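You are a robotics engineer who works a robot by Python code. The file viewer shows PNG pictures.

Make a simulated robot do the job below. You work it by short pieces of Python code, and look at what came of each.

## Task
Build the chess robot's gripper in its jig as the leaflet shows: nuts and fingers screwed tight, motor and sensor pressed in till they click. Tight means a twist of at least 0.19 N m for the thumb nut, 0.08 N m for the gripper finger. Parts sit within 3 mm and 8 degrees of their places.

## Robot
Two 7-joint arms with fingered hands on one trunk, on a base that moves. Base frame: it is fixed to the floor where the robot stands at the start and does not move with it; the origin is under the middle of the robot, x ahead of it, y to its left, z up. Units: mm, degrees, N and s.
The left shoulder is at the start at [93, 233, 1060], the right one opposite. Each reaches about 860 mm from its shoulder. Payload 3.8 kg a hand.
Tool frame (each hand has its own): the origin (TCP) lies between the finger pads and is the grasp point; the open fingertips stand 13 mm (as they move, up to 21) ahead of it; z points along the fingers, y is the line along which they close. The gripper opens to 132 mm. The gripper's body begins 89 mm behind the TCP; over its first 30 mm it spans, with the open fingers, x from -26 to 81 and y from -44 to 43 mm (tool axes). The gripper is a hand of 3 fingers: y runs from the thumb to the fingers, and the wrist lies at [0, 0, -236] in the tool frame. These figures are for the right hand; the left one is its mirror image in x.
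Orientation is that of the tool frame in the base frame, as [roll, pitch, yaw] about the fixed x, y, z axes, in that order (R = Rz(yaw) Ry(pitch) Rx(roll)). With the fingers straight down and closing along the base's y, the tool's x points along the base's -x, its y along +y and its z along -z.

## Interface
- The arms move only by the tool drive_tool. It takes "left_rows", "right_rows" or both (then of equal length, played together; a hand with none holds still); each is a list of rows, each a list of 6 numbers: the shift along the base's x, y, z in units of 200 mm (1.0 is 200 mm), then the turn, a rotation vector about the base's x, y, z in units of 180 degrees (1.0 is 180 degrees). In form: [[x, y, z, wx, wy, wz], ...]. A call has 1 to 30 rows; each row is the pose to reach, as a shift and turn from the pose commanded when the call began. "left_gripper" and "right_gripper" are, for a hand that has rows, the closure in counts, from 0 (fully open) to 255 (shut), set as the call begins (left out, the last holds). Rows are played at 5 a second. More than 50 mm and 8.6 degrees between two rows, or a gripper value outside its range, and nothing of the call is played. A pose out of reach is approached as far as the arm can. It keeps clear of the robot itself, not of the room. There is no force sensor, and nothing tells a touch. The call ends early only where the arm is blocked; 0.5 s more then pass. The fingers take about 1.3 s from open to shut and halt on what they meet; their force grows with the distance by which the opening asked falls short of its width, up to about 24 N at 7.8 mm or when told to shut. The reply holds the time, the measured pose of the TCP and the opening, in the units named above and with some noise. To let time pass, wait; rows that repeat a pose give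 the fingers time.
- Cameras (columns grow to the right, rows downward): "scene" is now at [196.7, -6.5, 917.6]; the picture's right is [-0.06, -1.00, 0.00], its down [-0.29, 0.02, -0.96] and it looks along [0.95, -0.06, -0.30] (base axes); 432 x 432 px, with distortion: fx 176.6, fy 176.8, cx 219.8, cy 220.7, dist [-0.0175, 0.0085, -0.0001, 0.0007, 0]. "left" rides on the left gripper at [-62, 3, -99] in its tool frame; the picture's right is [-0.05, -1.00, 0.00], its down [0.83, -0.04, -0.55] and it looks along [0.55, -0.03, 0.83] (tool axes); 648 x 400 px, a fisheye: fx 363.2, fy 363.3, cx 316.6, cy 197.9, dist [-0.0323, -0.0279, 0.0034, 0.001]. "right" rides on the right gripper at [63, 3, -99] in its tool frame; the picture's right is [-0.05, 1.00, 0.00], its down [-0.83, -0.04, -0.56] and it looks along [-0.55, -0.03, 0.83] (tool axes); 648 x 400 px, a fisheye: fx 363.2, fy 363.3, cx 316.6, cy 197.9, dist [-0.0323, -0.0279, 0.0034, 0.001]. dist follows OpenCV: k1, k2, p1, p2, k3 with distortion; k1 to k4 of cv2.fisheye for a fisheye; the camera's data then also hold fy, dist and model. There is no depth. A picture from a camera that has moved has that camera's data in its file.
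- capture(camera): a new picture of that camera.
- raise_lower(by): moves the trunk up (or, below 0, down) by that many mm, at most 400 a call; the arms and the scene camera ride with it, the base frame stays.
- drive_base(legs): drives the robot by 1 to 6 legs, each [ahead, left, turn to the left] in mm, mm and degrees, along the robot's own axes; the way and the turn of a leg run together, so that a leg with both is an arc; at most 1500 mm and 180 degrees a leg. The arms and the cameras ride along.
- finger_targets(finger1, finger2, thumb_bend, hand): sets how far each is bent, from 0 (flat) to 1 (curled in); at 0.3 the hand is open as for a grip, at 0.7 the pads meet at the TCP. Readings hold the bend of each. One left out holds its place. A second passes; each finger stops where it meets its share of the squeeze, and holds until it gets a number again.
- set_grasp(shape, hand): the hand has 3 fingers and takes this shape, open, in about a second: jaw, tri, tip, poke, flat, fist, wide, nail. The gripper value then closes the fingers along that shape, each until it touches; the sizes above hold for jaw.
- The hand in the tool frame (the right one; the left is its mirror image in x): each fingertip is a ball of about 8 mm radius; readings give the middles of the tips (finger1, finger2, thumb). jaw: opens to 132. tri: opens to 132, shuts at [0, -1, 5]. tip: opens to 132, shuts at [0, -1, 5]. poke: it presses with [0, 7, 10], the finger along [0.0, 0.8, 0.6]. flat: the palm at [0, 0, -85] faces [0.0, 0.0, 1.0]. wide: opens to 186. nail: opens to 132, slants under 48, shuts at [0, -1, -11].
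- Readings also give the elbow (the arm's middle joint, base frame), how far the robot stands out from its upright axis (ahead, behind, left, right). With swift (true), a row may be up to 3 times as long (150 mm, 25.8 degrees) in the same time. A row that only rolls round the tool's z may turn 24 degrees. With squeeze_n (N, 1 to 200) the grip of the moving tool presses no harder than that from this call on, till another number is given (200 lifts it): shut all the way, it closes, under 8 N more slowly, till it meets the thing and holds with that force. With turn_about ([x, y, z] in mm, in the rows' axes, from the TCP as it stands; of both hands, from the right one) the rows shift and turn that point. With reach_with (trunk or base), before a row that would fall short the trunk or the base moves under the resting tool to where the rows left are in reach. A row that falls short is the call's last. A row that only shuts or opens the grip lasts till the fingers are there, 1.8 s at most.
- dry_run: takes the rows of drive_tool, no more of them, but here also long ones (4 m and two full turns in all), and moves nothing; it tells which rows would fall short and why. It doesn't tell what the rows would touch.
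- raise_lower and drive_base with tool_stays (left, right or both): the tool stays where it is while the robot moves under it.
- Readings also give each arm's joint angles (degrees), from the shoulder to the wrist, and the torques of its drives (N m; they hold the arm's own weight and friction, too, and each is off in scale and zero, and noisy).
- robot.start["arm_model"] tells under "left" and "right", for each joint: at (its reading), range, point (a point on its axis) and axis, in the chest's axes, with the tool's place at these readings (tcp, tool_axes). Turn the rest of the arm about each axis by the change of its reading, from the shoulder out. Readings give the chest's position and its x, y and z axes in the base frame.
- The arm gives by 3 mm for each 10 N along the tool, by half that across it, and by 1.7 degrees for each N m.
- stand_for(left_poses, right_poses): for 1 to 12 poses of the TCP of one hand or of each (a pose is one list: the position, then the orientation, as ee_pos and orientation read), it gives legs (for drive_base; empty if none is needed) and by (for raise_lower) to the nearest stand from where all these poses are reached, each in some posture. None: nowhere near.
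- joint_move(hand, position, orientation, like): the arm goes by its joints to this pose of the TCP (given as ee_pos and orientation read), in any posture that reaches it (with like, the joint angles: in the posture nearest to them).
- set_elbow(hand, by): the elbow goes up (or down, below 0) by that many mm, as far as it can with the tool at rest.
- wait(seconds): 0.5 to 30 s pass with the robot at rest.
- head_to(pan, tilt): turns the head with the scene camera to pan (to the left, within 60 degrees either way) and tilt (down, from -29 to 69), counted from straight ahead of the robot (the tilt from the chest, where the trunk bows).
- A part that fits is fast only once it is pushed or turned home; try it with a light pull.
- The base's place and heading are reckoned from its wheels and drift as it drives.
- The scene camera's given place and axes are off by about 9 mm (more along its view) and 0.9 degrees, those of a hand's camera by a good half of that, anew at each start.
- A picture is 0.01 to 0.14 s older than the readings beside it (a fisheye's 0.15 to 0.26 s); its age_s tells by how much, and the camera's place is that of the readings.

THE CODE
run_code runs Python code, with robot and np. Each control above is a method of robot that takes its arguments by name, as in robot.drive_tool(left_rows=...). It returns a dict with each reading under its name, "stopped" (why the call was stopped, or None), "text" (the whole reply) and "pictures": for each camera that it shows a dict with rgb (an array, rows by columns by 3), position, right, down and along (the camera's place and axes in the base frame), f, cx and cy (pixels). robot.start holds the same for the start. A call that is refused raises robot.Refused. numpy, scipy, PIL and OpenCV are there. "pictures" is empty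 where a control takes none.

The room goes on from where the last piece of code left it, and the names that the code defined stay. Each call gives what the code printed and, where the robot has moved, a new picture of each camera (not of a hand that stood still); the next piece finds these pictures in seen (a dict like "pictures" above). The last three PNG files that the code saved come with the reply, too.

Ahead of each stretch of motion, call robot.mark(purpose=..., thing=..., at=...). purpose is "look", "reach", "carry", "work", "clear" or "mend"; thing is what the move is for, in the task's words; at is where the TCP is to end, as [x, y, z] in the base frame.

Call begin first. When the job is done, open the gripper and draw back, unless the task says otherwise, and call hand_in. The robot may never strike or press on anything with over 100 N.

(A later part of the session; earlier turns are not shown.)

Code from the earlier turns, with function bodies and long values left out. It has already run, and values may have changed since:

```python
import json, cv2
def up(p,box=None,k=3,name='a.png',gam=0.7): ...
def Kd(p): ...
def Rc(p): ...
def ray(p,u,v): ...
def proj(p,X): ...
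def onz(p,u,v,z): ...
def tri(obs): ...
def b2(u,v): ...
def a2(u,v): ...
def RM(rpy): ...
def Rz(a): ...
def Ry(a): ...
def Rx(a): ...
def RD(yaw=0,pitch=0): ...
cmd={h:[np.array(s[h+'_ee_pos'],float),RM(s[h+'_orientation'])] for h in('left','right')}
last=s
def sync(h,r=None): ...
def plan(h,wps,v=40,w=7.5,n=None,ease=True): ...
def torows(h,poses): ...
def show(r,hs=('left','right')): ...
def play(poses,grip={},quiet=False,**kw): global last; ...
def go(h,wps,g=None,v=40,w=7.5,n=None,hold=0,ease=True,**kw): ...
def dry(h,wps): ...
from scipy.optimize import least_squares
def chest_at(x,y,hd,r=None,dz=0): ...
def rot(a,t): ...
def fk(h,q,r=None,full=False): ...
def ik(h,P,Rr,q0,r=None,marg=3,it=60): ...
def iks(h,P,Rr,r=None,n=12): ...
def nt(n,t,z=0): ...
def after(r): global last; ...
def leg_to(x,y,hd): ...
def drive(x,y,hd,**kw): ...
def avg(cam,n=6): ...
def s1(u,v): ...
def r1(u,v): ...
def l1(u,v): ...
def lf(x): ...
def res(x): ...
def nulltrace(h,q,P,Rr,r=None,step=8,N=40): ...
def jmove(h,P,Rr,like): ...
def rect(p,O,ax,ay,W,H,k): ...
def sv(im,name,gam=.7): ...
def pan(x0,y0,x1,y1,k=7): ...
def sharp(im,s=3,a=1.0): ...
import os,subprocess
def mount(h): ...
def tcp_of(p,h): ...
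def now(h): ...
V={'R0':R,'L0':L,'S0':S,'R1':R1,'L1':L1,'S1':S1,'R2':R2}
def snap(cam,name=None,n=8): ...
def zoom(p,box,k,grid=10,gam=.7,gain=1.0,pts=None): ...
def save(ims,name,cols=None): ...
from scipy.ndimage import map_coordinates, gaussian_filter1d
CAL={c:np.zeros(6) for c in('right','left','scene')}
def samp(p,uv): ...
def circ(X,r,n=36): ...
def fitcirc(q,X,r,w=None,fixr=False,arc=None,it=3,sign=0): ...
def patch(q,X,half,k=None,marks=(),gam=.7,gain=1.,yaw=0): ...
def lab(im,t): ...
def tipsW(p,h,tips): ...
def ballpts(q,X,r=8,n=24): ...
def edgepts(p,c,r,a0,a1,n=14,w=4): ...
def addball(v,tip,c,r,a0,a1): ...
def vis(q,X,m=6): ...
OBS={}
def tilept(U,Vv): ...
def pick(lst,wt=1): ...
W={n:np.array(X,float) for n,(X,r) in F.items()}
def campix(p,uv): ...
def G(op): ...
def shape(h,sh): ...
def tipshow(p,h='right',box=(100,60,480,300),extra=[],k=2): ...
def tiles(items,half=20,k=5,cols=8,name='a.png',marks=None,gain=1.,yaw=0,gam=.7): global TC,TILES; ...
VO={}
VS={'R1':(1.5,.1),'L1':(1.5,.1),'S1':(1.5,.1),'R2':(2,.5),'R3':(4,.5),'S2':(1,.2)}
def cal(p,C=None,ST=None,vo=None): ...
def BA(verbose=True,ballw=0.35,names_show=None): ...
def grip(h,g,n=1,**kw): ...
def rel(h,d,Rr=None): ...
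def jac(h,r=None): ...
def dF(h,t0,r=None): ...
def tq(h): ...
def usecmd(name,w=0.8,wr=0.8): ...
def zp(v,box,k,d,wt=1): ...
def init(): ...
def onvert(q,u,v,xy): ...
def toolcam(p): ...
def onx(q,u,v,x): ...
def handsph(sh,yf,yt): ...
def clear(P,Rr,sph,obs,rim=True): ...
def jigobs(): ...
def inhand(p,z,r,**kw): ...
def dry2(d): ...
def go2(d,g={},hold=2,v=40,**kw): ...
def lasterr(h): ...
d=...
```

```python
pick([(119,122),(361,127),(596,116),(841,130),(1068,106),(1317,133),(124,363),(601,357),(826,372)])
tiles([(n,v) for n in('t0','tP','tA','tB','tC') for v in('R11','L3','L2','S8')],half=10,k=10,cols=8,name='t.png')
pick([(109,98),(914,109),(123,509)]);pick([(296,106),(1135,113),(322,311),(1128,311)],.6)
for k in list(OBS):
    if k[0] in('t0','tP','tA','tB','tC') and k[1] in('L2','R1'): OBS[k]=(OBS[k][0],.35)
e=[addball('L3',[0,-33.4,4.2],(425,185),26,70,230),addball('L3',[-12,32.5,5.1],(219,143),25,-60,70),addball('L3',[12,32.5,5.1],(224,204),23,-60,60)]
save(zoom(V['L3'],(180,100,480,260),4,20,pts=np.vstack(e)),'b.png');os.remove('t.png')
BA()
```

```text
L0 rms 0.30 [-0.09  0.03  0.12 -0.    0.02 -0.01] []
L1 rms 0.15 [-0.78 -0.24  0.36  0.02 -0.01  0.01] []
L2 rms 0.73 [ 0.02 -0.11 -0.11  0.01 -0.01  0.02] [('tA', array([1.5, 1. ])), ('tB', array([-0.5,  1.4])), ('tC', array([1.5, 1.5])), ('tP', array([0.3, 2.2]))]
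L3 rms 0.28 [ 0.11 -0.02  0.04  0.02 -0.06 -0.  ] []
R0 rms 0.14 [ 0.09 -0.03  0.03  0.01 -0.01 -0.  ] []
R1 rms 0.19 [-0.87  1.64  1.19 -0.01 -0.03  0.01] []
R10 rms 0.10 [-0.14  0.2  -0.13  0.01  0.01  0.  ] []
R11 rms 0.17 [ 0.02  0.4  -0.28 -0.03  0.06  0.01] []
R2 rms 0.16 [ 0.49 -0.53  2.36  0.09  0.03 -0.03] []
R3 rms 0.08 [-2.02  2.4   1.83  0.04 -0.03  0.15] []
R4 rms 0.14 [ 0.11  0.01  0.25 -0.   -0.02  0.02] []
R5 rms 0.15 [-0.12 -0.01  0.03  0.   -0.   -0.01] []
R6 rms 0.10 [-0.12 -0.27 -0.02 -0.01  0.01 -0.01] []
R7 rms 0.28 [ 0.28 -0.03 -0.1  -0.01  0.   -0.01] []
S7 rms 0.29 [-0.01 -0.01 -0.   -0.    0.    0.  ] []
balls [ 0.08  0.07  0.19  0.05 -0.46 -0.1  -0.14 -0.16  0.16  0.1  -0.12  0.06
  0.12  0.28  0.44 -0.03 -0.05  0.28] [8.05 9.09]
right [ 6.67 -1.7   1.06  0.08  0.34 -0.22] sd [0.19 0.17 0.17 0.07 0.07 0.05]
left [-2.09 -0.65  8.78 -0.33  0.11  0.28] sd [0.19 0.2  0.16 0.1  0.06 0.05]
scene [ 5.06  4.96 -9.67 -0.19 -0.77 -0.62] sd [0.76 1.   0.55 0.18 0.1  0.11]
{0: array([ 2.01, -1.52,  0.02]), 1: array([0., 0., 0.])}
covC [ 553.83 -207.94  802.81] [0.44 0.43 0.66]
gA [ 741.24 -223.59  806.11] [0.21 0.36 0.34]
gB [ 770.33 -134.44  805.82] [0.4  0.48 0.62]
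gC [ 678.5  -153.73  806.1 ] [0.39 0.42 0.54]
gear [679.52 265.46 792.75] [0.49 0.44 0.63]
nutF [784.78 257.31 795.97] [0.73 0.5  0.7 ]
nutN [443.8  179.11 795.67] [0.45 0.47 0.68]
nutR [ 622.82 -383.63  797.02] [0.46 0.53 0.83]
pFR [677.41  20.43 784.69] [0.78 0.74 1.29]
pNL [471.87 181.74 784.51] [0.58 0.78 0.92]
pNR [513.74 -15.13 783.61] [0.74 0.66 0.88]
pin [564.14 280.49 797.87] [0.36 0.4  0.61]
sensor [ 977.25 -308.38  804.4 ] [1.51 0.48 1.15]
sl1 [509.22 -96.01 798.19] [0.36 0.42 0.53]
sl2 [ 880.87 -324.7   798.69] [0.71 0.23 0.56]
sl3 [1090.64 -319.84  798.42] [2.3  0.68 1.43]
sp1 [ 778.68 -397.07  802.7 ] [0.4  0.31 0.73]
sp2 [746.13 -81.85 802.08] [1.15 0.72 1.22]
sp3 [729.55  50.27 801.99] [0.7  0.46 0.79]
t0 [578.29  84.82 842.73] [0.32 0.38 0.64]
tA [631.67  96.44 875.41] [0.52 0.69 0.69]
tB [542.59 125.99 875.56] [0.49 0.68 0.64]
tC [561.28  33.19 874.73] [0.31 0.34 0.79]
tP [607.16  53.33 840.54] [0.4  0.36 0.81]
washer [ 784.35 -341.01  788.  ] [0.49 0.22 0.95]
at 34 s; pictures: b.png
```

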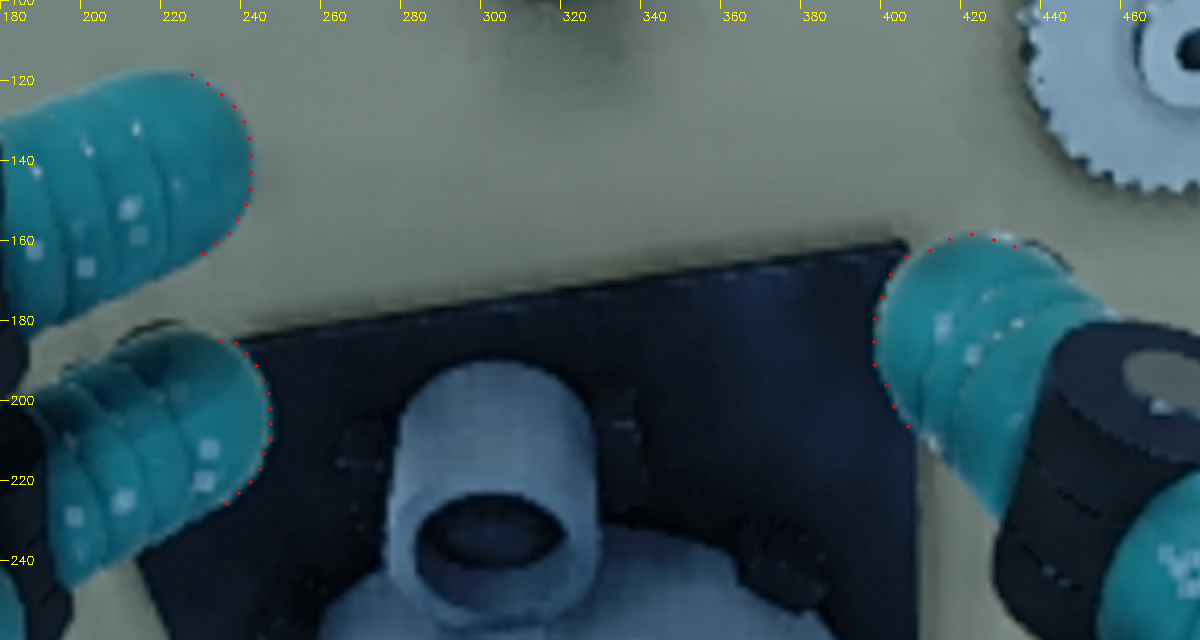

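```python
def over(target,off,Rr,z):
    P=np.array([target[0],target[1],0.])-Rr.apply([off[0],off[1],0]);P[2]=z;return P
Rp=RD(77);offw=np.array([-0.8,0.65])
go('right',[(over(W['t0'],offw,Rp,866),Rp)],v=15,hold=2)
snap('right');usecmd('R12',.6,.4);VS['R12']=(.35,.07)
tiles([(n,'R12') for n in('t0','tP','tC')],half=10,k=12,cols=8,name='a.png')
go('right',[(over(W['t0'],offw,Rp,843.5),Rp)],v=10,hold=2)
snap('right');snap('left');snap('scene');usecmd('L4',.6,.6);VS['L4']=(.35,.07)
def held(h,off,z,r): 
    P,Rr=cmd[h];return P+Rr.apply(circ([off[0],off[1],z],r,24))
ex=np.vstack([held('right',offw,-10.2,12.1),held('right',offw,-2.3,12.1),circ(W['t0'],3.7,12)])
q=cal(V['L4']);c=proj(q,W['t0'])[0];a=zoom(q,(c[0]-40,c[1]-30,c[0]+40,c[1]+50),9,10,pts=proj(q,ex))
q=cal(V['S9']);c=proj(q,W['t0'])[0];b=zoom(q,(c[0]-30,c[1]-30,c[0]+30,c[1]+30),12,10,pts=proj(q,ex),gain=1.4)
save([a,b],'b.png');save(zoom(V['R13'],(230,140,360,270),6,10),'c.png')
```

```text
t 34.9 stopped None
  right [578.1, 82.5, 865.7] [179.7, 0.1, -103.1] open 14.5 q [121.7, 30.4, -72.3, 95.4, 95.2, -92.7, -62.2] err [-0.64 -1.39 -0.3 ]
R12 tcp [578.95  84.35 866.97] err [0.21 0.46 0.97] rot err [ 0.3   0.18 -0.1 ] tips [[11.9, 13.1, -11.3], [-11.9, 13.5, -11.5], [0.4, -17.4, -11.7]] 14.5
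t 36.4 stopped None
  right [578.6, 84.4, 843.6] [179.7, 0.1, -103.0] open 14.0 q [119.6, 29.9, -73.6, 95.8, 93.0, -91.1, -62.1] err [-0.14  0.51  0.1 ]
R13 tcp [578.66  83.9  844.73] err [-0.08  0.01  1.23] rot err [ 0.28  0.2  -0.15] tips [[11.9, 13.1, -11.3], [-11.9, 13.5, -11.5], [-0.3, -19.2, -12.1]] 14.0
L4 tcp [565.8  280.59 924.2 ] err [ 0.8  -0.41 -0.8 ] rot err [ 0.01 -0.06 -0.25] tips [[-12.2, 32.4, 5.2], [12.4, 32.5, 5.1], [-0.5, -33.4, 4.1]] 48.2
S9
at 36 s; pictures: scene, right, a.png, b.png, c.png
```

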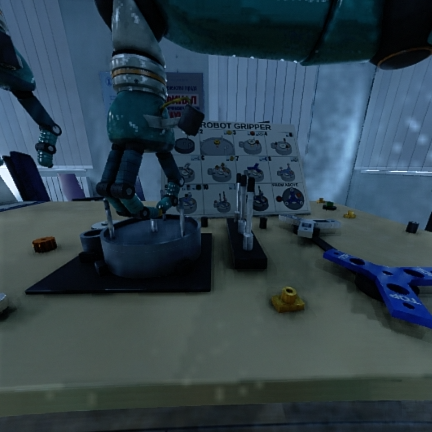

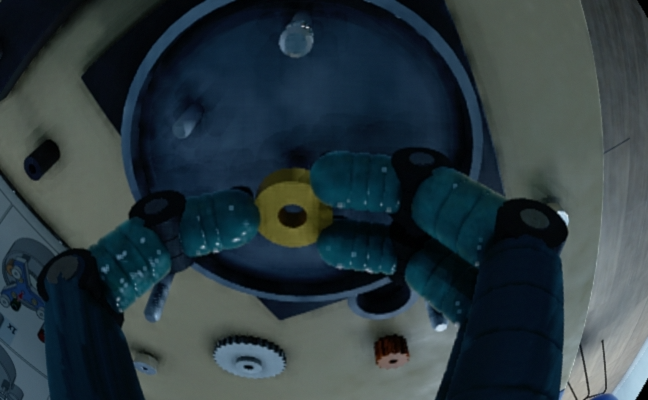

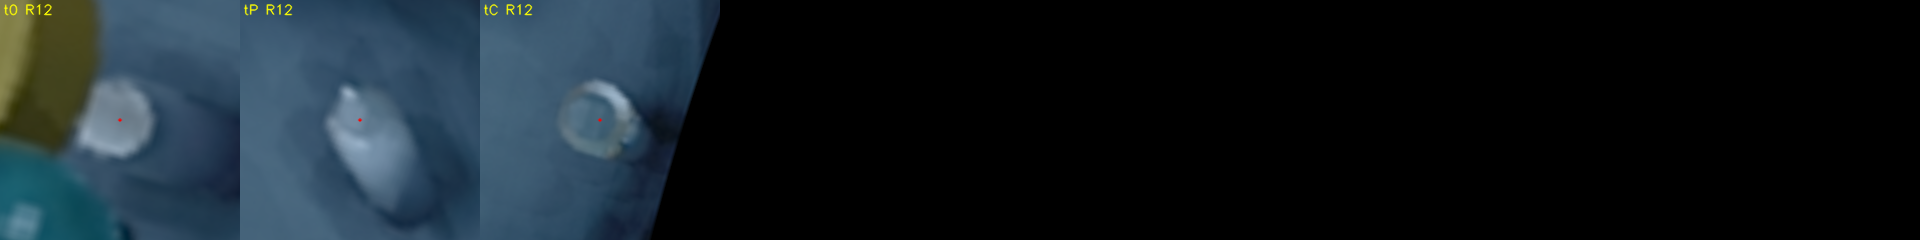

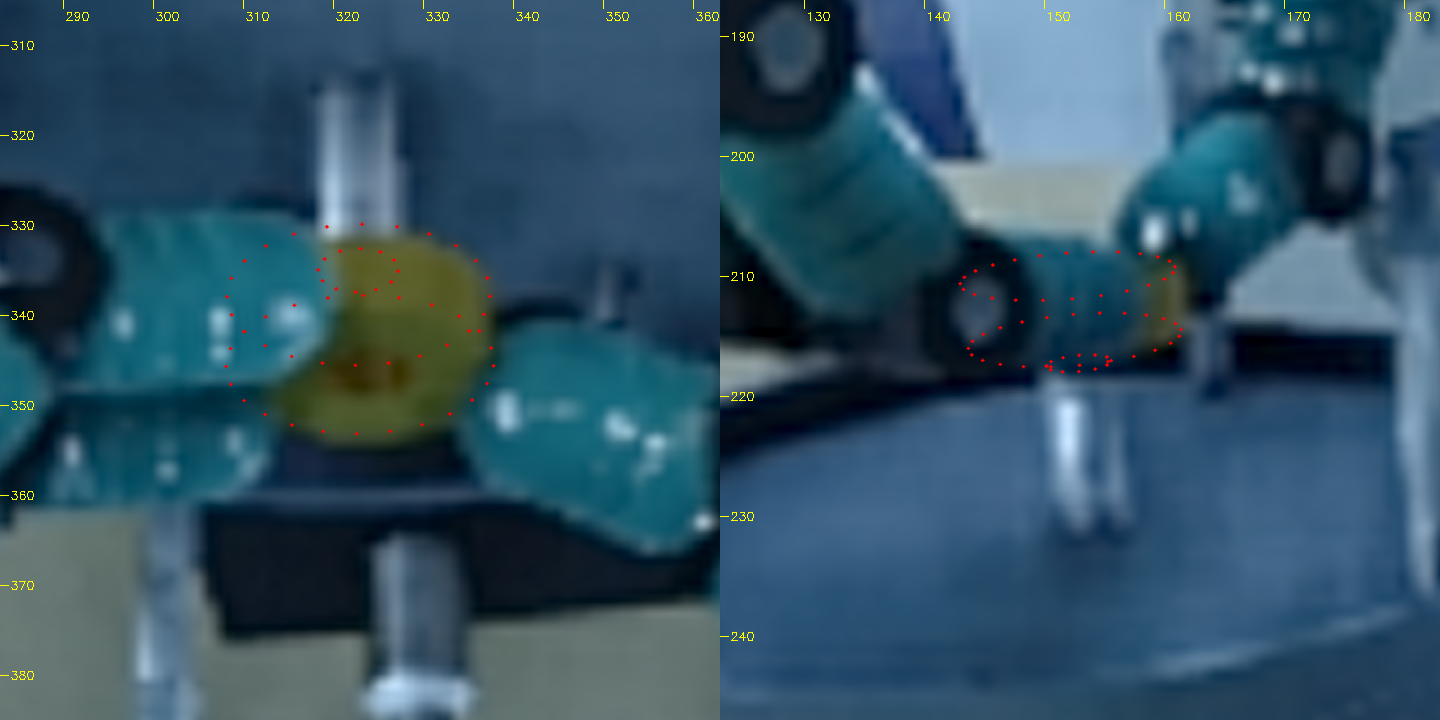

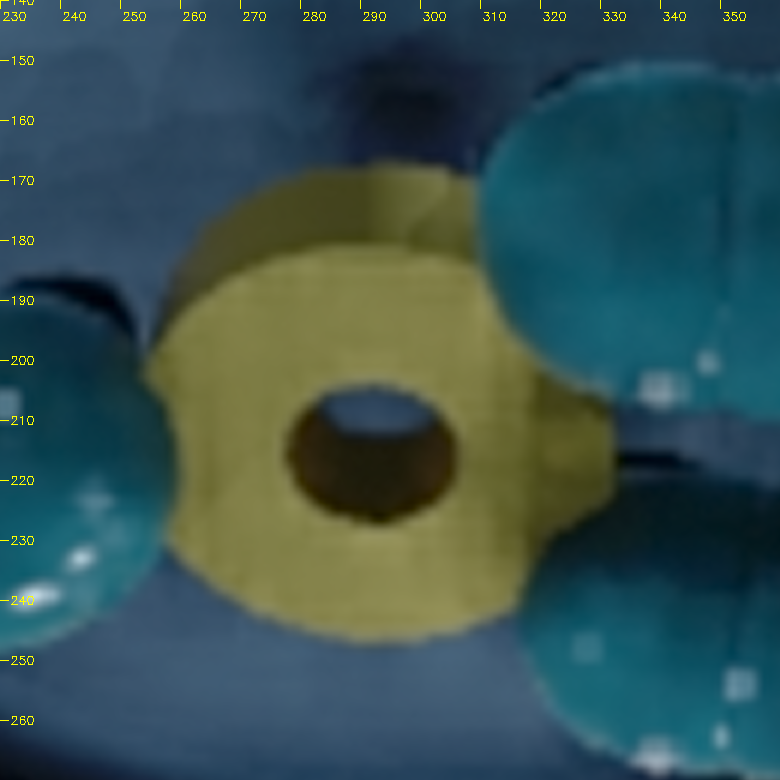

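```python
pick([(117,118),(480+112,119)]);pick([(240+122,112)],.5)
usecmd('R13',.6,.4);VS['R13']=(.35,.07)
q=cal(V['R13']);print(fitcirc(q,W['tC'],2.2,w=1),W['tC'])
BA(False,names_show=['t0','tC','tP']);print(VO['R12'],VO['R11'])
X,r_,e=inhand(V['R13'],-10.2,4.2,w=2);print(X,r_)
offw=np.array([X[0]+.3,X[1]])
Pp=over(W['t0'],offw,Rp,842);print(Pp,cmd['right'][0])
def probe(h,P,zs,thr=2.5,Rr=None,t0=None):
    t0=tq(h) if t0 is None else t0
    for z in zs:
        go(h,[([P[0],P[1],z],Rr)],quiet=True,v=5,ease=False)
        f=dF(h,t0);c=now(h)[0];print('z',z,'F %.1f'%f,'read',lasterr(h),'cam',c-cmd[h][0])
        if f>thr:return False
    return True
t0=tq('right')
ok=probe('right',Pp,[840.5,838.5,836.5],t0=t0)
p=snap('right');print(inhand(p,-10.2,4.2,w=2));save(zoom(p,(230,140,360,270),6,10),'c.png')
```

```text
(array([561.67,  33.6 , 874.73]), np.float64(2.5617328159621326), np.float64(0.06582516088918547)) [561.28  33.19 874.73]
t0 [578.33  84.95 842.69] [0.27 0.35 0.59]
tC [561.26  33.55 874.9 ] [0.26 0.28 0.77]
tP [607.3   53.4  840.52] [0.38 0.32 0.78]
[-0.04 -0.18  0.01  0.01  0.01  0.02] [ 0.02  0.65 -0.32 -0.04  0.06 -0.  ]
[ -0.89  -0.05 -10.2 ] 4.2009858103079525
[578.14  84.39 842.  ] [578.74  83.89 843.5 ]
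z 840.5 F -0.0 read [ 0.36  0.61 -0.1 ] cam [-0.38  0.26  0.11]
z 838.5 F -0.2 read [-0.44 -0.19 -0.7 ] cam [-0.67  0.34 -1.32]
z 836.5 F 0.1 read [-0.14  0.91  0.4 ] cam [-0.06 -0.38  0.23]
R14 tcp [578.09  84.01 836.73] err [-0.06 -0.38  0.23] rot err [0.2  0.26 0.02] tips [[11.9, 13.1, -11.3], [-11.9, 13.5, -11.5], [-0.3, -19.2, -12.1]] 14.0
(array([ -0.92,  -0.04, -10.2 ]), np.float64(4.1765143381710175), np.float64(0.05764447265271011))
at 38 s; pictures: scene, right, c.png
```

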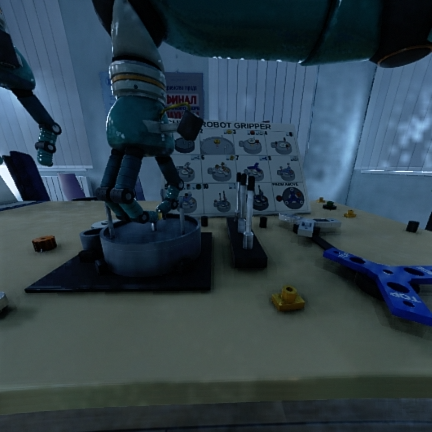

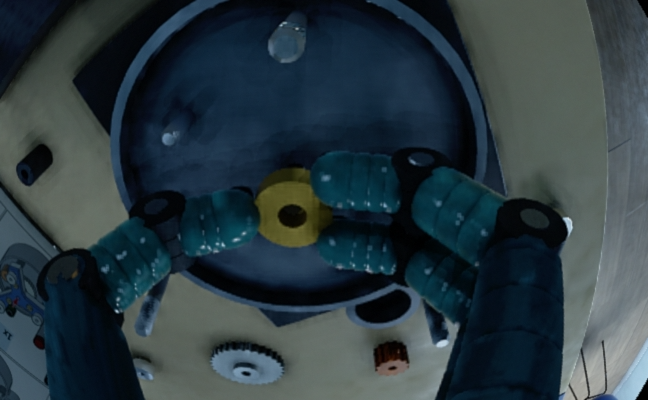

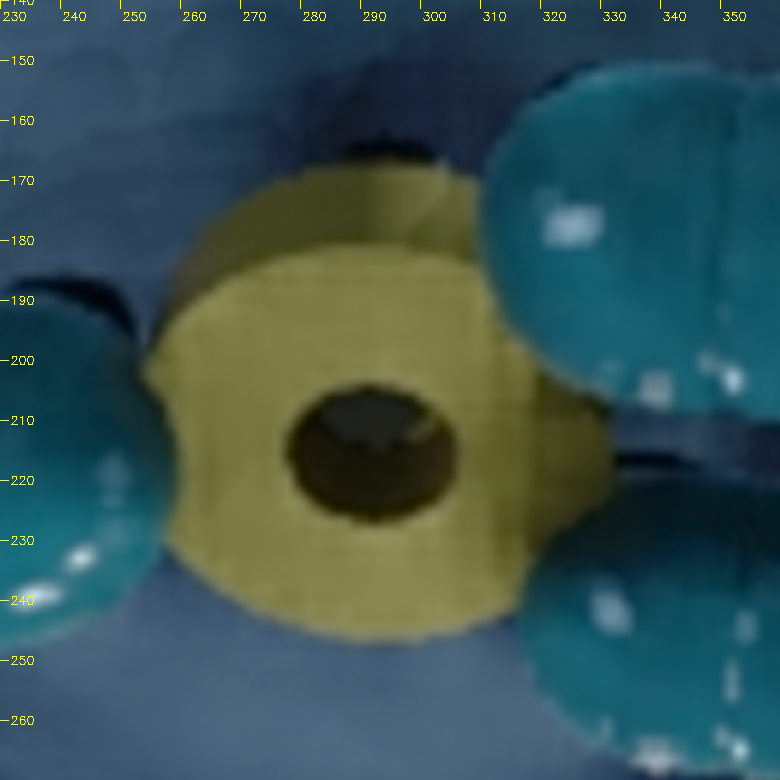

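```python
go('right',[([Pp[0],Pp[1],824],None)],v=5,quiet=True);print(dF('right',t0))
probe('right',Pp,[821.5,820.3],t0=t0)
p=snap('right');print(inhand(p,-10.2,4.2,w=2));save(zoom(p,(230,140,360,270),6,10),'c.png')
```

```text
0.09576767092382309
z 821.5 F -0.4 read [ 1.56  0.21 -0.7 ] cam [-0.23  1.06 -0.19]
z 820.3 F -0.3 read [-0.24  0.21 -0.5 ] cam [ 0.66  0.56 -0.6 ]
R15 tcp [578.81  84.95 819.7 ] err [ 0.66  0.56 -0.6 ] rot err [ 0.24  0.18 -0.05] tips [[11.9, 13.1, -11.3], [-11.9, 13.5, -11.5], [-0.2, -17.6, -11.3]] 14.1
(array([ -1.04,   0.32, -10.2 ]), np.float64(4.3510258176192105), np.float64(0.13068372564627923))
at 40 s; pictures: scene, right, c.png
```

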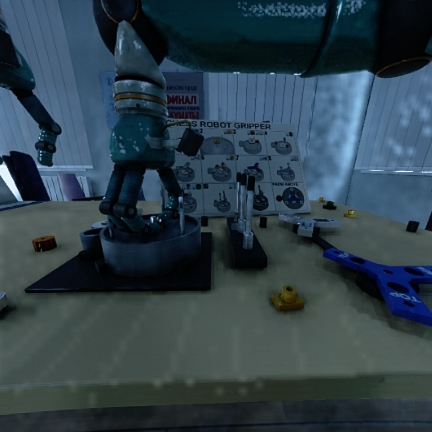

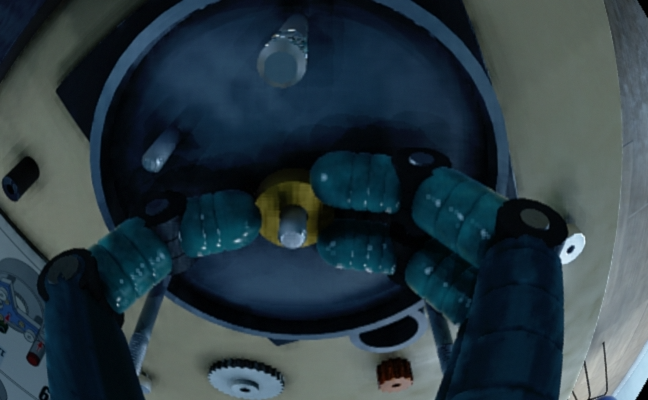

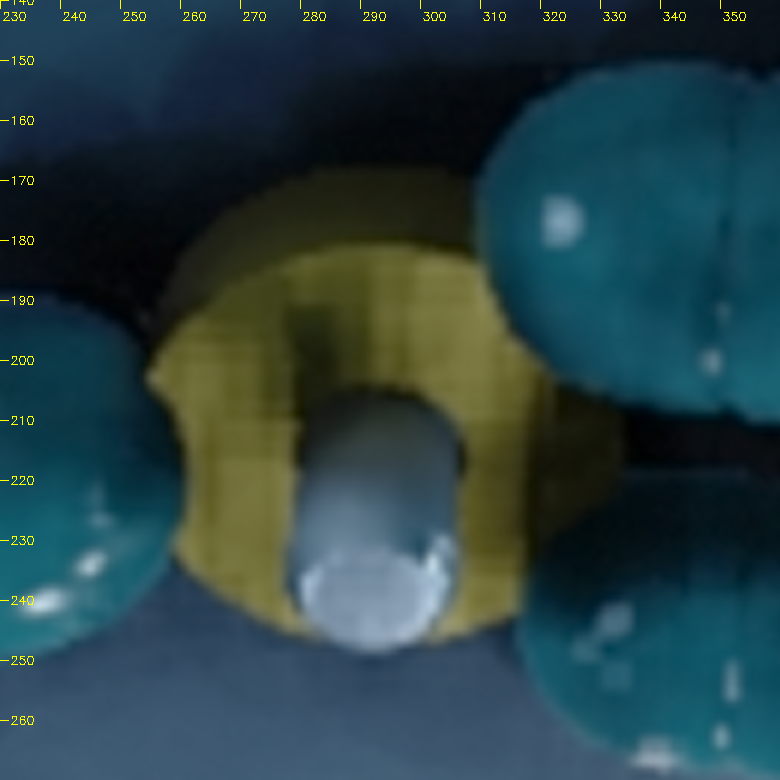

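```python
robot.mark(purpose='clear',thing='brass washer',at=[578,84,900])
grip('right',G(27),quiet=True,squeeze_n=200);print(last['right_fingertips'])
go('right',[rel('right',[0,0,70])],v=20,hold=2)
snap('right')
for v in('R14','R15','R16'): usecmd(v,.7,.4);VS[v]=(.3,.07)
tiles([(n,v) for n in('t0','tP','tA','tB','tC') for v in('R13','R14','R15','R16')],half=8,k=12,cols=8,name='a.png',gain=1.3)
tiles([(n,v) for n in('pin','gear','sp3','nutN') for v in('R13','R14','R15','R16')],half=16,k=6,cols=8,name='b.png')
```

```text
[[12.5, 21.2, -11.8], [-11.3, 21.1, -10.6], [0.2, -23.7, -11.8]]
t 42.9 stopped None
  right [578.8, 84.1, 888.9] [179.9, -0.1, -103.1] open 25.7 q [124.3, 30.4, -70.9, 94.2, 97.6, -94.8, -62.4] err [ 0.66 -0.29 -1.4 ]
R16 tcp [577.83  83.71 888.73] err [-0.32 -0.68 -1.57] rot err [-0.14  0.09 -0.03] tips [[12.5, 21.2, -11.8], [-11.3, 21.1, -10.6], [0.2, -23.7, -11.8]] 25.7
at 43 s; pictures: scene, right, a.png, b.png
```

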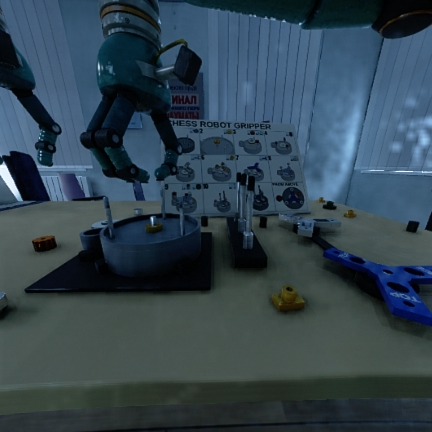

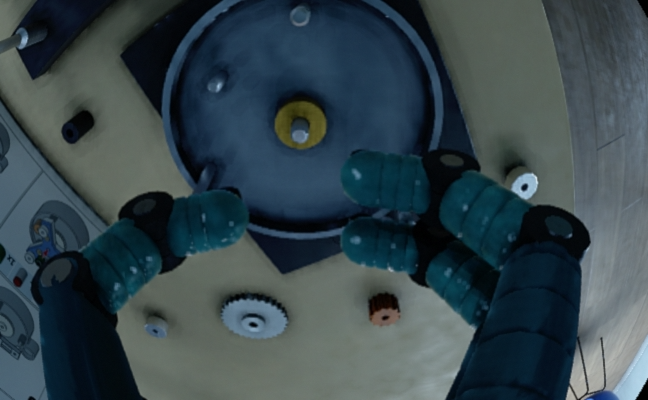

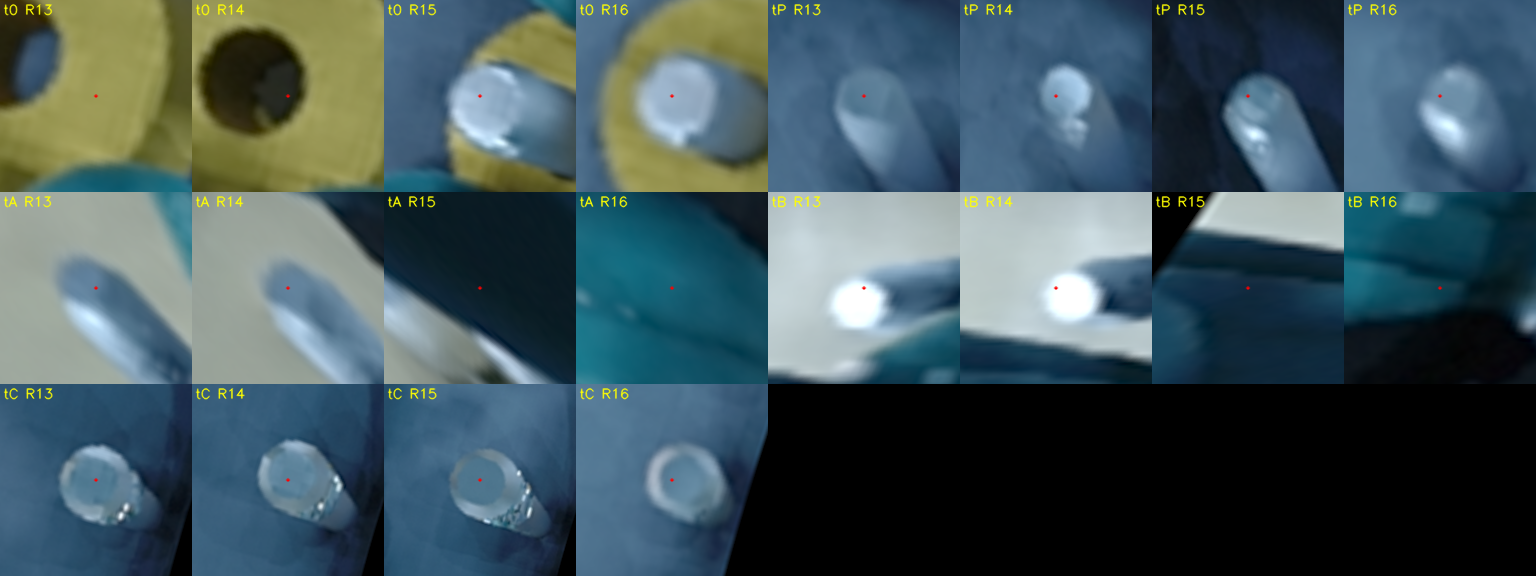

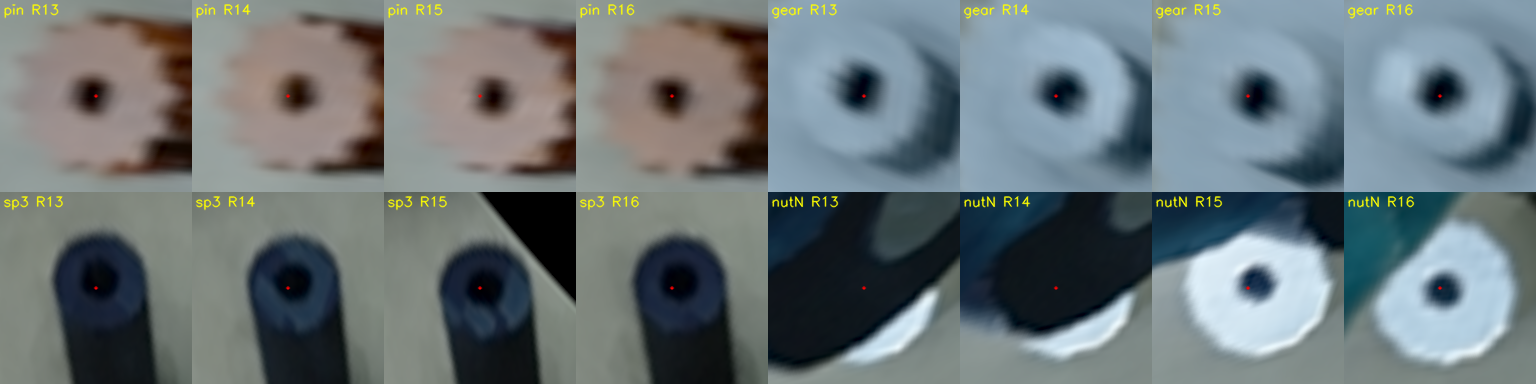

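```python
pick([(93,95),(296,93),(494,97),(672,95),(861,89),(1063,93),(1256,97),(1441,92),(100,280),(294,282),(485,286),(679,282),(1256,283),(1443,289)],.8)
tiles([(n,v) for n in('t0','tP','tA','tB','tC') for v in('R13','R14','R15','R16')],half=8,k=12,cols=8,name='t.png',gain=1.3);os.remove('t.png')
pick([(486,100),(679,96),(866,93),(1066,90),(1259,97),(1459,91),(95,481),(290,477),(483,482),(683,481)]);pick([(80,279),(286,281),(857,305),(1068,297)],.6)
for v in('R11','R12','R13','R14','R15','R16'):VS[v]=(.45,.1)
BA(False,names_show=['t0','tA','tB','tC','tP','pin','gear','sp3','nutN']);print(CAL)
for v in('R11','R12','R13','R14','R15','R16'):print(v,VO[v])
def handmask(p,grow=3):
    h=p['cam'];rd=p['rd'];tp=np.array(rd[h+'_fingertips']);sph=handsph('nail' if rd[h+'_shape']=='nail' else 'tri',tp[:2,1].mean(),-tp[2,1]);q=toolcam(p)
    m=np.zeros((400,648),np.uint8)
    for x,y,z,r in sph:
        X=np.array([x,y,z])
        if np.linalg.norm(X-q['position'])<r+grow+5: continue
        cv2.fillConvexPoly(m,np.clip(ballpts(q,X,r+grow,12),-2000,2000).astype(np.int32),1)
    return m
def findedges(q,P,Nn,w,sign=0,mask=None,minc=.12):
    # P model points, Nn unit 3d normals (outward); returns edge pixels
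    uv=proj(q,P);d=proj(q,P+.2*Nn)-uv;T=np.cross(Nn,[0,0,1.]);tt=proj(q,P+.2*T)-uv
    n=np.stack([tt[:,1],-tt[:,0]],1);n/=np.linalg.norm(n,axis=1)[:,None]+1e-12;n*=np.sign((n*d).sum(1))[:,None]
    t=np.linspace(-w,w,int(8*w)+1);S_=uv[:,None]+n[:,None]*t[None,:,None];tg=np.stack([-n[:,1],n[:,0]],1)[:,None]
    I=np.mean([np.sqrt(np.maximum(samp(q,S_+k*tg),0)) for k in(-1,0,1)],0)
    g=gaussian_filter1d(I,2.5,axis=1,order=1,mode='nearest')*4
    Gm=np.linalg.norm(g,axis=2) if sign==0 else np.maximum(sign*g.sum(2)/1.73,0)
    k=(Gm*np.exp(-.3*(t/w)**2)).argmax(1);st=Gm[np.arange(len(k)),k]
    H,Wd=q['rgb'].shape[:2];ok=(k>0)&(k<len(t)-1)&(st>minc)&(uv[:,0]>4)&(uv[:,0]<Wd-5)&(uv[:,1]>4)&(uv[:,1]<H-5)
    if mask is not None: ok&=mask[np.clip(uv[:,1].astype(int),0,H-1),np.clip(uv[:,0].astype(int),0,Wd-1)]==0
    return uv+n*t[k][:,None],n,ok,st
def circN(X,r,n=90,a0=0,a1=360):
    a=np.radians(a0+(a1-a0)*(np.arange(n)+.5)/n);D=np.stack([np.cos(a),np.sin(a),0*a],1);return np.array(X)+r*D,D
RIM=np.array([578.4,85,830,63.7,67.8]);ED={}
vsr=['R11','R12','R13','R14','R15','R16','L2','L3']
for it,w in enumerate((4,2.5,2)):
    for v in vsr:
        q=cal(V[v]);m=handmask(V[v]);ED[v]=[findedges(q,*circN(RIM[:3],RIM[3+j]),w,sign=(1,-1)[j],mask=m,minc=.3) for j in(0,1)]
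    def f(x):
        return np.concatenate([((proj(cal(V[v]),circN(x[:3],x[3+j])[0])-ED[v][j][0])*ED[v][j][1]).sum(1)[ED[v][j][2]] for v in vsr for j in(0,1)])
    o=least_squares(f,RIM,loss='cauchy',f_scale=.5);RIM=o.x;print(RIM,np.median(np.abs(o.fun)))
save([zoom(cal(V[v]),(60,0,560,400),1,0,gain=1.3,pts=np.vstack([e[0][e[2]] for e in ED[v]])) for v in('R12','R13','R15','R16','L2','L3')],'a.png',3)
```

```text
gear [679.73 265.22 792.77] [0.4  0.41 0.49]
nutN [443.9  179.03 795.6 ] [0.38 0.42 0.56]
pin [564.17 280.36 797.8 ] [0.3  0.37 0.46]
sp3 [729.65  49.81 802.27] [0.62 0.29 0.59]
t0 [578.24  84.73 842.83] [0.23 0.3  0.47]
tA [631.54  96.6  875.8 ] [0.39 0.38 0.39]
tB [541.57 125.44 875.68] [0.26 0.46 0.38]
tC [561.26  33.35 875.32] [0.22 0.22 0.67]
tP [607.49  52.79 840.56] [0.32 0.24 0.55]
{'right': array([ 6.57, -1.74,  1.08,  0.05,  0.38, -0.23]), 'left': array([-2.1 , -0.68,  8.77, -0.34,  0.12,  0.3 ]), 'scene': array([ 5.01,  4.75, -9.78, -0.2 , -0.75, -0.63])}
R11 [-0.09  0.5  -0.09 -0.12  0.05 -0.05]
R12 [-0.07 -0.36  0.03 -0.    0.03  0.03]
R13 [ 0.17 -0.13 -0.44 -0.02  0.02  0.03]
R14 [-0.22  0.03  0.06  0.07  0.03  0.05]
R15 [0.17 0.09 0.25 0.08 0.03 0.  ]
R16 [ 0.1   0.83 -0.53 -0.02  0.02  0.01]
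[578.18  84.68 829.78  63.77  68.26] 0.26570663956539475
[578.17  84.67 829.76  63.78  68.28] 0.24772996732764657
[578.17  84.66 829.76  63.79  68.28] 0.25149019738252587
at 43 s; pictures: a.png
```

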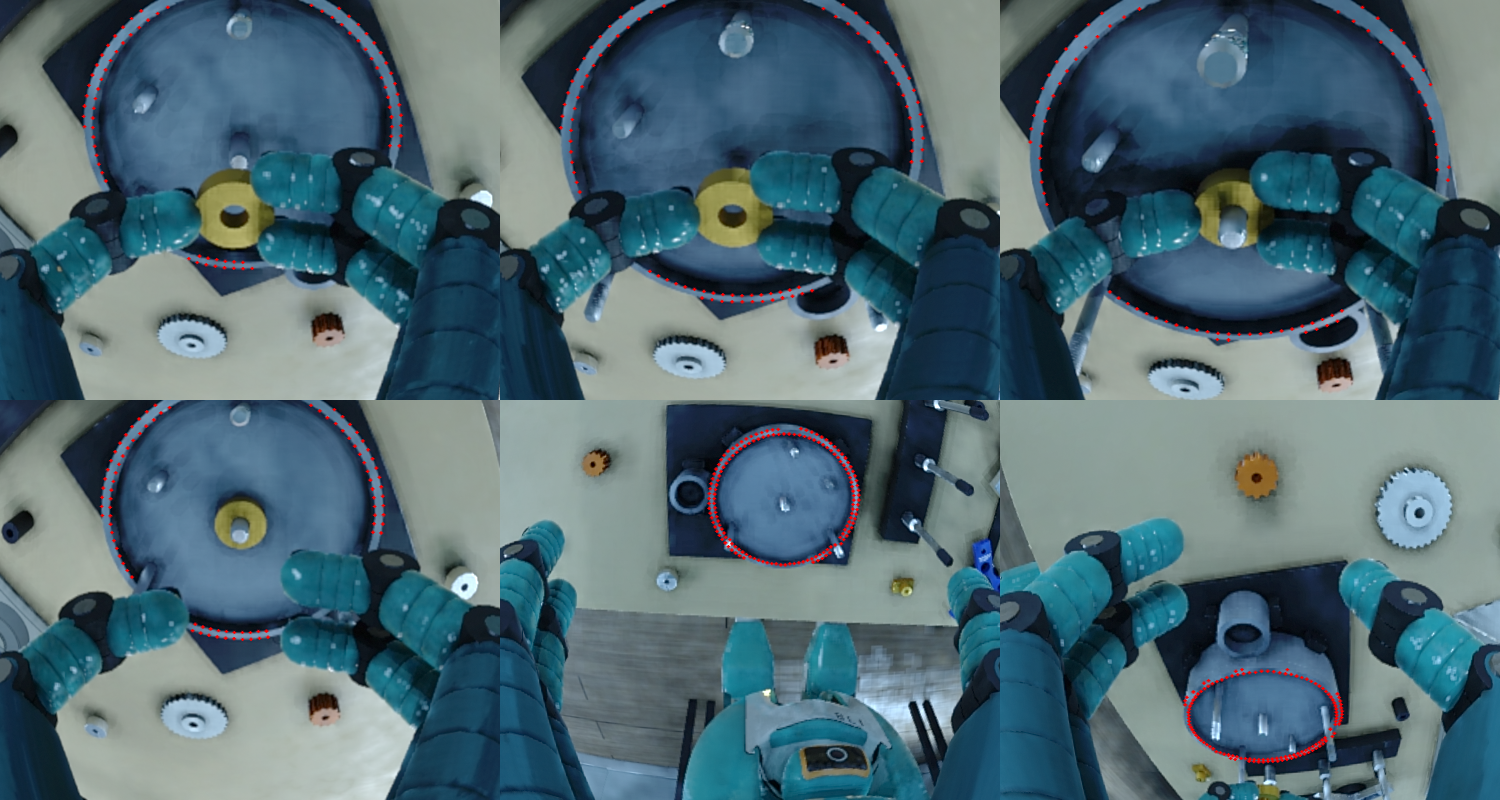

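```python
def register(v,extra=None,show_=False,sig=(1.0,.12),ws=(5,2.5,2),blockers=None):
    p=V[v];m=handmask(p) if p['cam']!='scene' else None;vo=VO.get(v,np.zeros(6)).copy()
    if blockers is not None:
        m=m.copy();q=cal(p,vo=vo)
        for B in blockers: cv2.fillConvexPoly(m,cv2.convexHull(np.clip(proj(q,B),-2000,2000).astype(np.int32)),1)
    mods=[circN(RIM[:3],RIM[3],120)+(1,),circN(RIM[:3],RIM[4],120)+(-1,)]+(extra or [])
    for w in ws:
        q=cal(p,vo=vo);E=[findedges(q,P,N_,w,sign=sg,mask=m,minc=.3) for P,N_,sg in mods]
        def f(x):
            q=cal(p,vo=x);return np.concatenate([((proj(q,md[0])-e[0])*e[1]).sum(1)[e[2]]*.5 for md,e in zip(mods,E)]+[.3*x/np.repeat(sig,3)])
        o=least_squares(f,vo,loss='cauchy',f_scale=.3);vo=o.x
    VO[v]=vo;n=sum(e[2].sum() for e in E);print(v,'reg',vo,'n',n,'med px',round(2*np.median(np.abs(o.fun)),2))
    if show_: return zoom(cal(p),(0,0,648,400),2,0,gain=1.3,pts=np.vstack([e[0][e[2]] for e in E]))
def toW(v,Xt):   # tool point -> world, through the registered camera
    p=V[v];q=cal(p);t=toolcam(p);return (np.array(Xt,float)-t['position'])@Rc(t)@Rc(q).T+q['position']
for v in('R12','R13','R14','R15'): register(v);print(toW(v,[-.9,0,-10.2]))
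JC=np.array([578.17,84.68]);JA=12.1
def jp(r,az): return JC+r*np.array([np.cos(np.radians(JA+az)),np.sin(np.radians(JA+az))])
q=cal(V['L4'])
for z in (786,787,788,789):print(z,fitcirc(q,[*W['gear'][:2],z],31,w=2))
print(fitcirc(q,W['gear'],11,w=2),fitcirc(q,W['gear'],4,w=1.5),fitcirc(q,W['pin'],3.2,w=1.5))
save([patch(q,[*W['gear'][:2],787],40,8),patch(q,W['pin'],20,16)],'a.png')
q=cal(V['R16']);save([patch(q,[*W['gear'][:2],787],40,8),zoom(q,(210,280,300,350),8,10,pts=proj(q,np.vstack([circ([*W['gear'][:2],780],32),circ([*W['gear'][:2],788],32)])))],'b.png')
ob=jigobs();ob.pop('tP');ob['t0']=(*JC,4,843);ob['wa']=(*JC,12.2,830)
for z in (838,843):
    print([(yaw,)+clear([*W['tP'][:2],z],RD(yaw),handsph('tri',22,26),ob) for yaw in range(-90,170,10)])
```

```text
R12 reg [-0.14 -0.45 -0.38  0.03  0.07 -0.  ] n 108 med px 0.24
[578.8   84.52 876.22]
R13 reg [ 0.36 -0.41 -0.82  0.13  0.1  -0.01] n 121 med px 0.24
[579.14  84.52 853.46]
R14 reg [-0.13 -0.06 -0.04  0.18  0.09  0.  ] n 123 med px 0.24
[578.08  85.34 846.87]
R15 reg [ 0.29 -0.11  0.43  0.12  0.08 -0.  ] n 109 med px 0.25
[578.74  85.48 830.84]
786 (array([679.68, 264.94, 786.  ]), np.float64(30.545459955800553), np.float64(0.18496211116242872))
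787 (array([679.17, 265.24, 787.  ]), np.float64(30.4251367592612), np.float64(0.1857959541092873))
788 (array([678.59, 265.58, 788.  ]), np.float64(30.25383140128619), np.float64(0.20774957270367547))
789 (array([678.19, 265.81, 789.  ]), np.float64(30.182804035437318), np.float64(0.1415740391593594))
(array([678.99, 265.16, 792.77]), np.float64(10.977429367334427), np.float64(0.06878399490859108)) (array([679.13, 265.21, 792.77]), np.float64(3.7083130716635355), np.float64(0.07711294397407975)) (array([564.05, 280.39, 797.8 ]), np.float64(3.100042921535169), np.float64(0.053867351431377))
[(-90, -5.0, 'rim'), (-80, -5.0, 'rim'), (-70, -11.1, 'tC'), (-60, -8.5, 'tC'), (-50, -7.6, 'tA'), (-40, -9.4, 'tA'), (-30, -2.2, 'tA'), (-20, -8.0, 'tA'), (-10, -9.2, 'tA'), (0, -5.4, 'rim'), (10, -5.4, 'rim'), (20, -5.4, 'rim'), (30, -5.3, 'rim'), (40, -5.2, 'rim'), (50, -5.3, 'rim'), (60, -5.4, 'rim'), (70, -5.4, 'rim'), (80, -5.4, 'rim'), (90, -6.4, 'tC'), (100, -9.7, 'tC'), (110, -3.4, 'tC'), (120, -6.8, 'tC'), (130, -9.6, 'tC'), (140, -5.2, 'tA'), (150, -11.1, 'tA'), (160, -7.3, 'tA')]
[(-90, 0.0, 'rim'), (-80, -3.0, 'tC'), (-70, -9.2, 'tC'), (-60, -6.9, 'tC'), (-50, -7.0, 'tA'), (-40, -7.9, 'tA'), (-30, -1.1, 'tA'), (-20, -6.5, 'tA'), (-10, -8.2, 'tA'), (0, -1.7, 'tA'), (10, -0.4, 'rim'), (20, -1.2, 't0'), (30, -0.4, 'rim'), (40, -0.3, 'rim'), (50, -0.3, 'rim'), (60, -1.0, 't0'), (70, -0.6, 't0'), (80, -0.4, 'rim'), (90, -5.9, 'tC'), (100, -8.3, 'tC'), (110, -2.2, 'tC'), (120, -5.3, 'tC'), (130, -8.6, 'tC'), (140, -4.3, 'tA'), (150, -9.7, 'tA'), (160, -6.0, 'tA')]
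at 43 s; pictures: a.png, b.png
```

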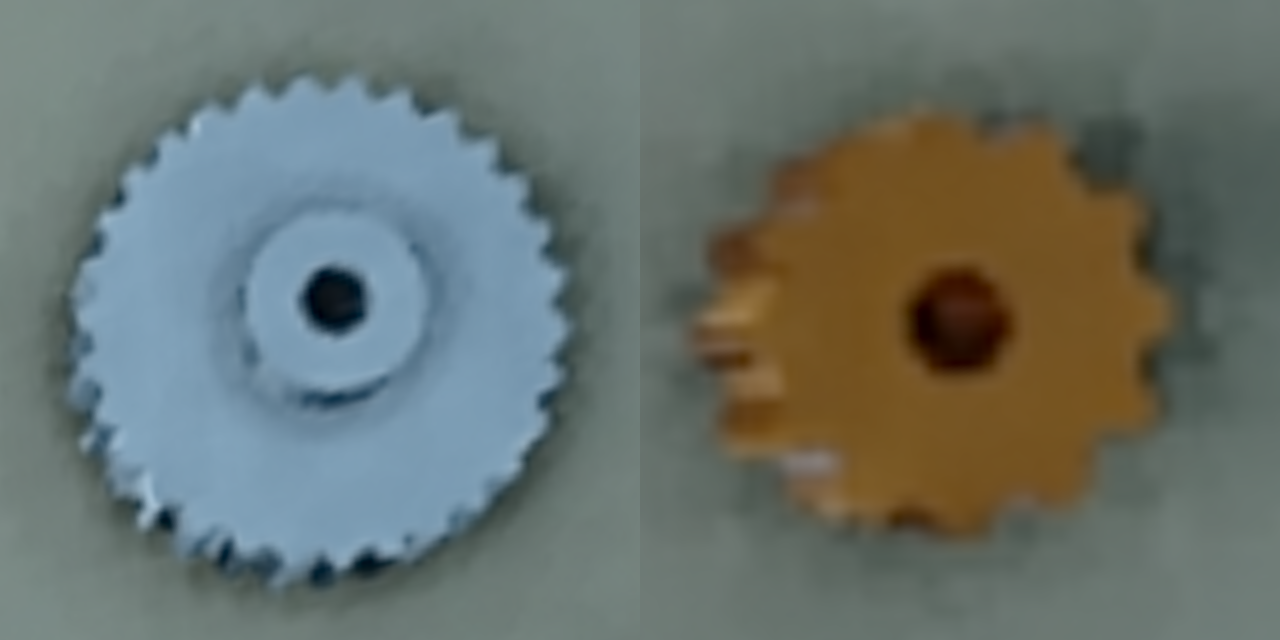

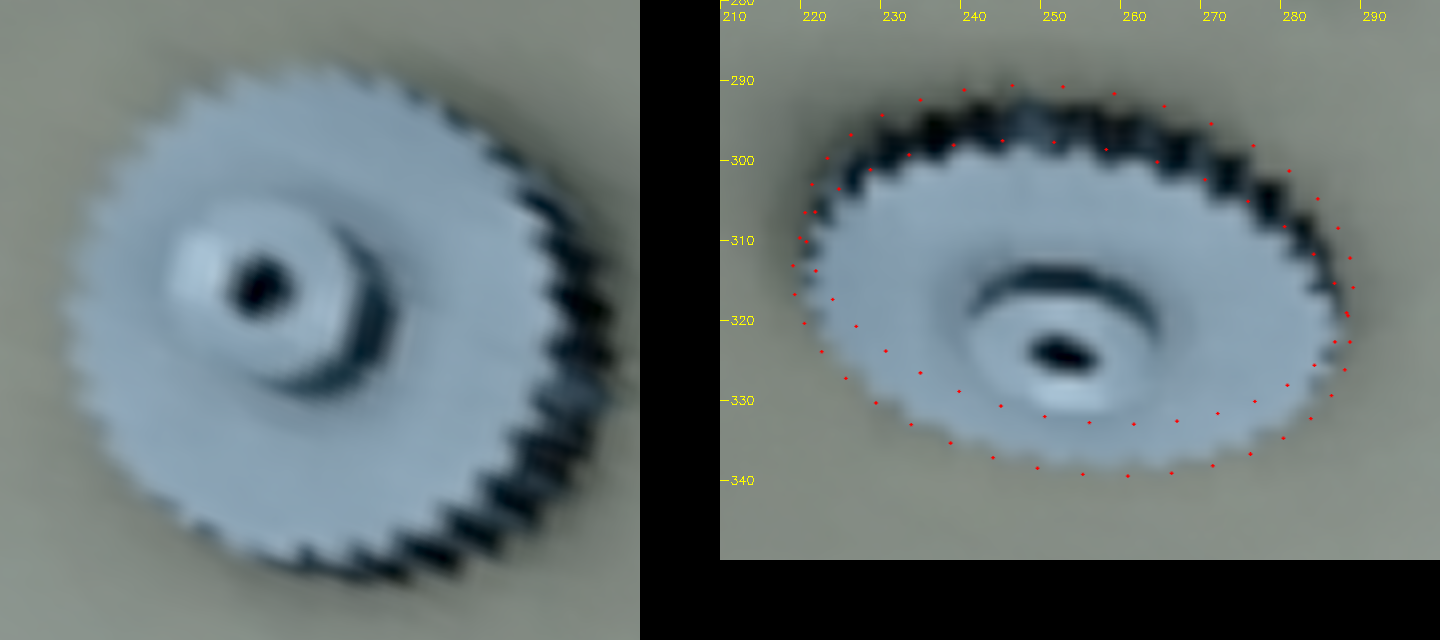

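```python
print([(yaw,)+clear([*W['tP'][:2],845],RD(yaw),handsph('tri',22,26),ob,rim=False) for yaw in range(0,100,10)])
Rl=RD(70);Pg=over(W['pin'],[0,1.5],Rl,799)
d={'left':[(Pg+[0,0,35],Rl),(Pg,Rl)],'right':[([600,30,935],RD(70)),([690,-150,945],RD(55)),([770,-370,900],RD(35)),([778.6,-398,870],RD(30))]}
if dry2(d):
    robot.mark(purpose='reach',thing='pinion (orange gear)',at=list(Pg))
    ps={'left':plan('left',d['left'],v=14),'right':plan('right',d['right'])};N=max(map(len,ps.values()))+2
    play({h:v+[v[-1]]*(N-len(v)) for h,v in ps.items()},{'left':G(42)})
    p=snap('left');snap('right');usecmd(p['name'],.7,.5)
    print(fitcirc(cal(p),W['pin'],3.2,w=2),inhand(p,1.2,3.2,y=1.5,w=2))
    save(tipshow(p,'left',(180,80,480,280),k=4),'a.png')
```

```text
[(0, -1.6, 'tA'), (10, 2.0, 't0'), (20, 0.2, 't0'), (30, 1.2, 't0'), (40, 4.7, 't0'), (50, 2.8, 't0'), (60, 0.4, 't0'), (70, 0.8, 't0'), (80, 1.5, 'tC'), (90, -5.6, 'tC')]
every row is in reach
t 46.6 stopped None
  left [565.4, 279.2, 799.2] [179.8, -0.1, -110.2] open 40.3 q [109.1, 84.6, -84.2, 116.9, -85.8, 76.8, 23.5] err [-0.18 -0.65  0.2 ]
  right [779.0, -399.6, 870.6] [179.8, -0.2, -150.1] open 25.7 q [101.1, 94.0, -69.5, 89.9, 100.5, -88.9, -86.1] err [ 0.4 -1.6  0.6]
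L5 tcp [564.73 278.82 798.97] err [-0.85 -1.03 -0.03] rot err [-0.    0.19 -0.23] tips [[-11.4, 29.3, 5.3], [12.0, 28.8, 6.6], [0.3, -29.4, 4.0]] 40.3
R17 tcp [ 778.1  -397.72  869.52] err [-0.5   0.28 -0.48] rot err [ 0.07  0.23 -0.05] tips [[12.5, 21.2, -11.8], [-11.3, 21.1, -10.6], [0.2, -23.7, -11.8]] 25.7
(array([564.15, 280.64, 797.8 ]), np.float64(3.220303356606968), np.float64(0.06512593546932993)) (array([-0.62,  1.46,  1.2 ]), np.float64(3.209669171842458), np.float64(0.06041797662576779))
at 47 s; pictures: scene, right, left, a.png
```

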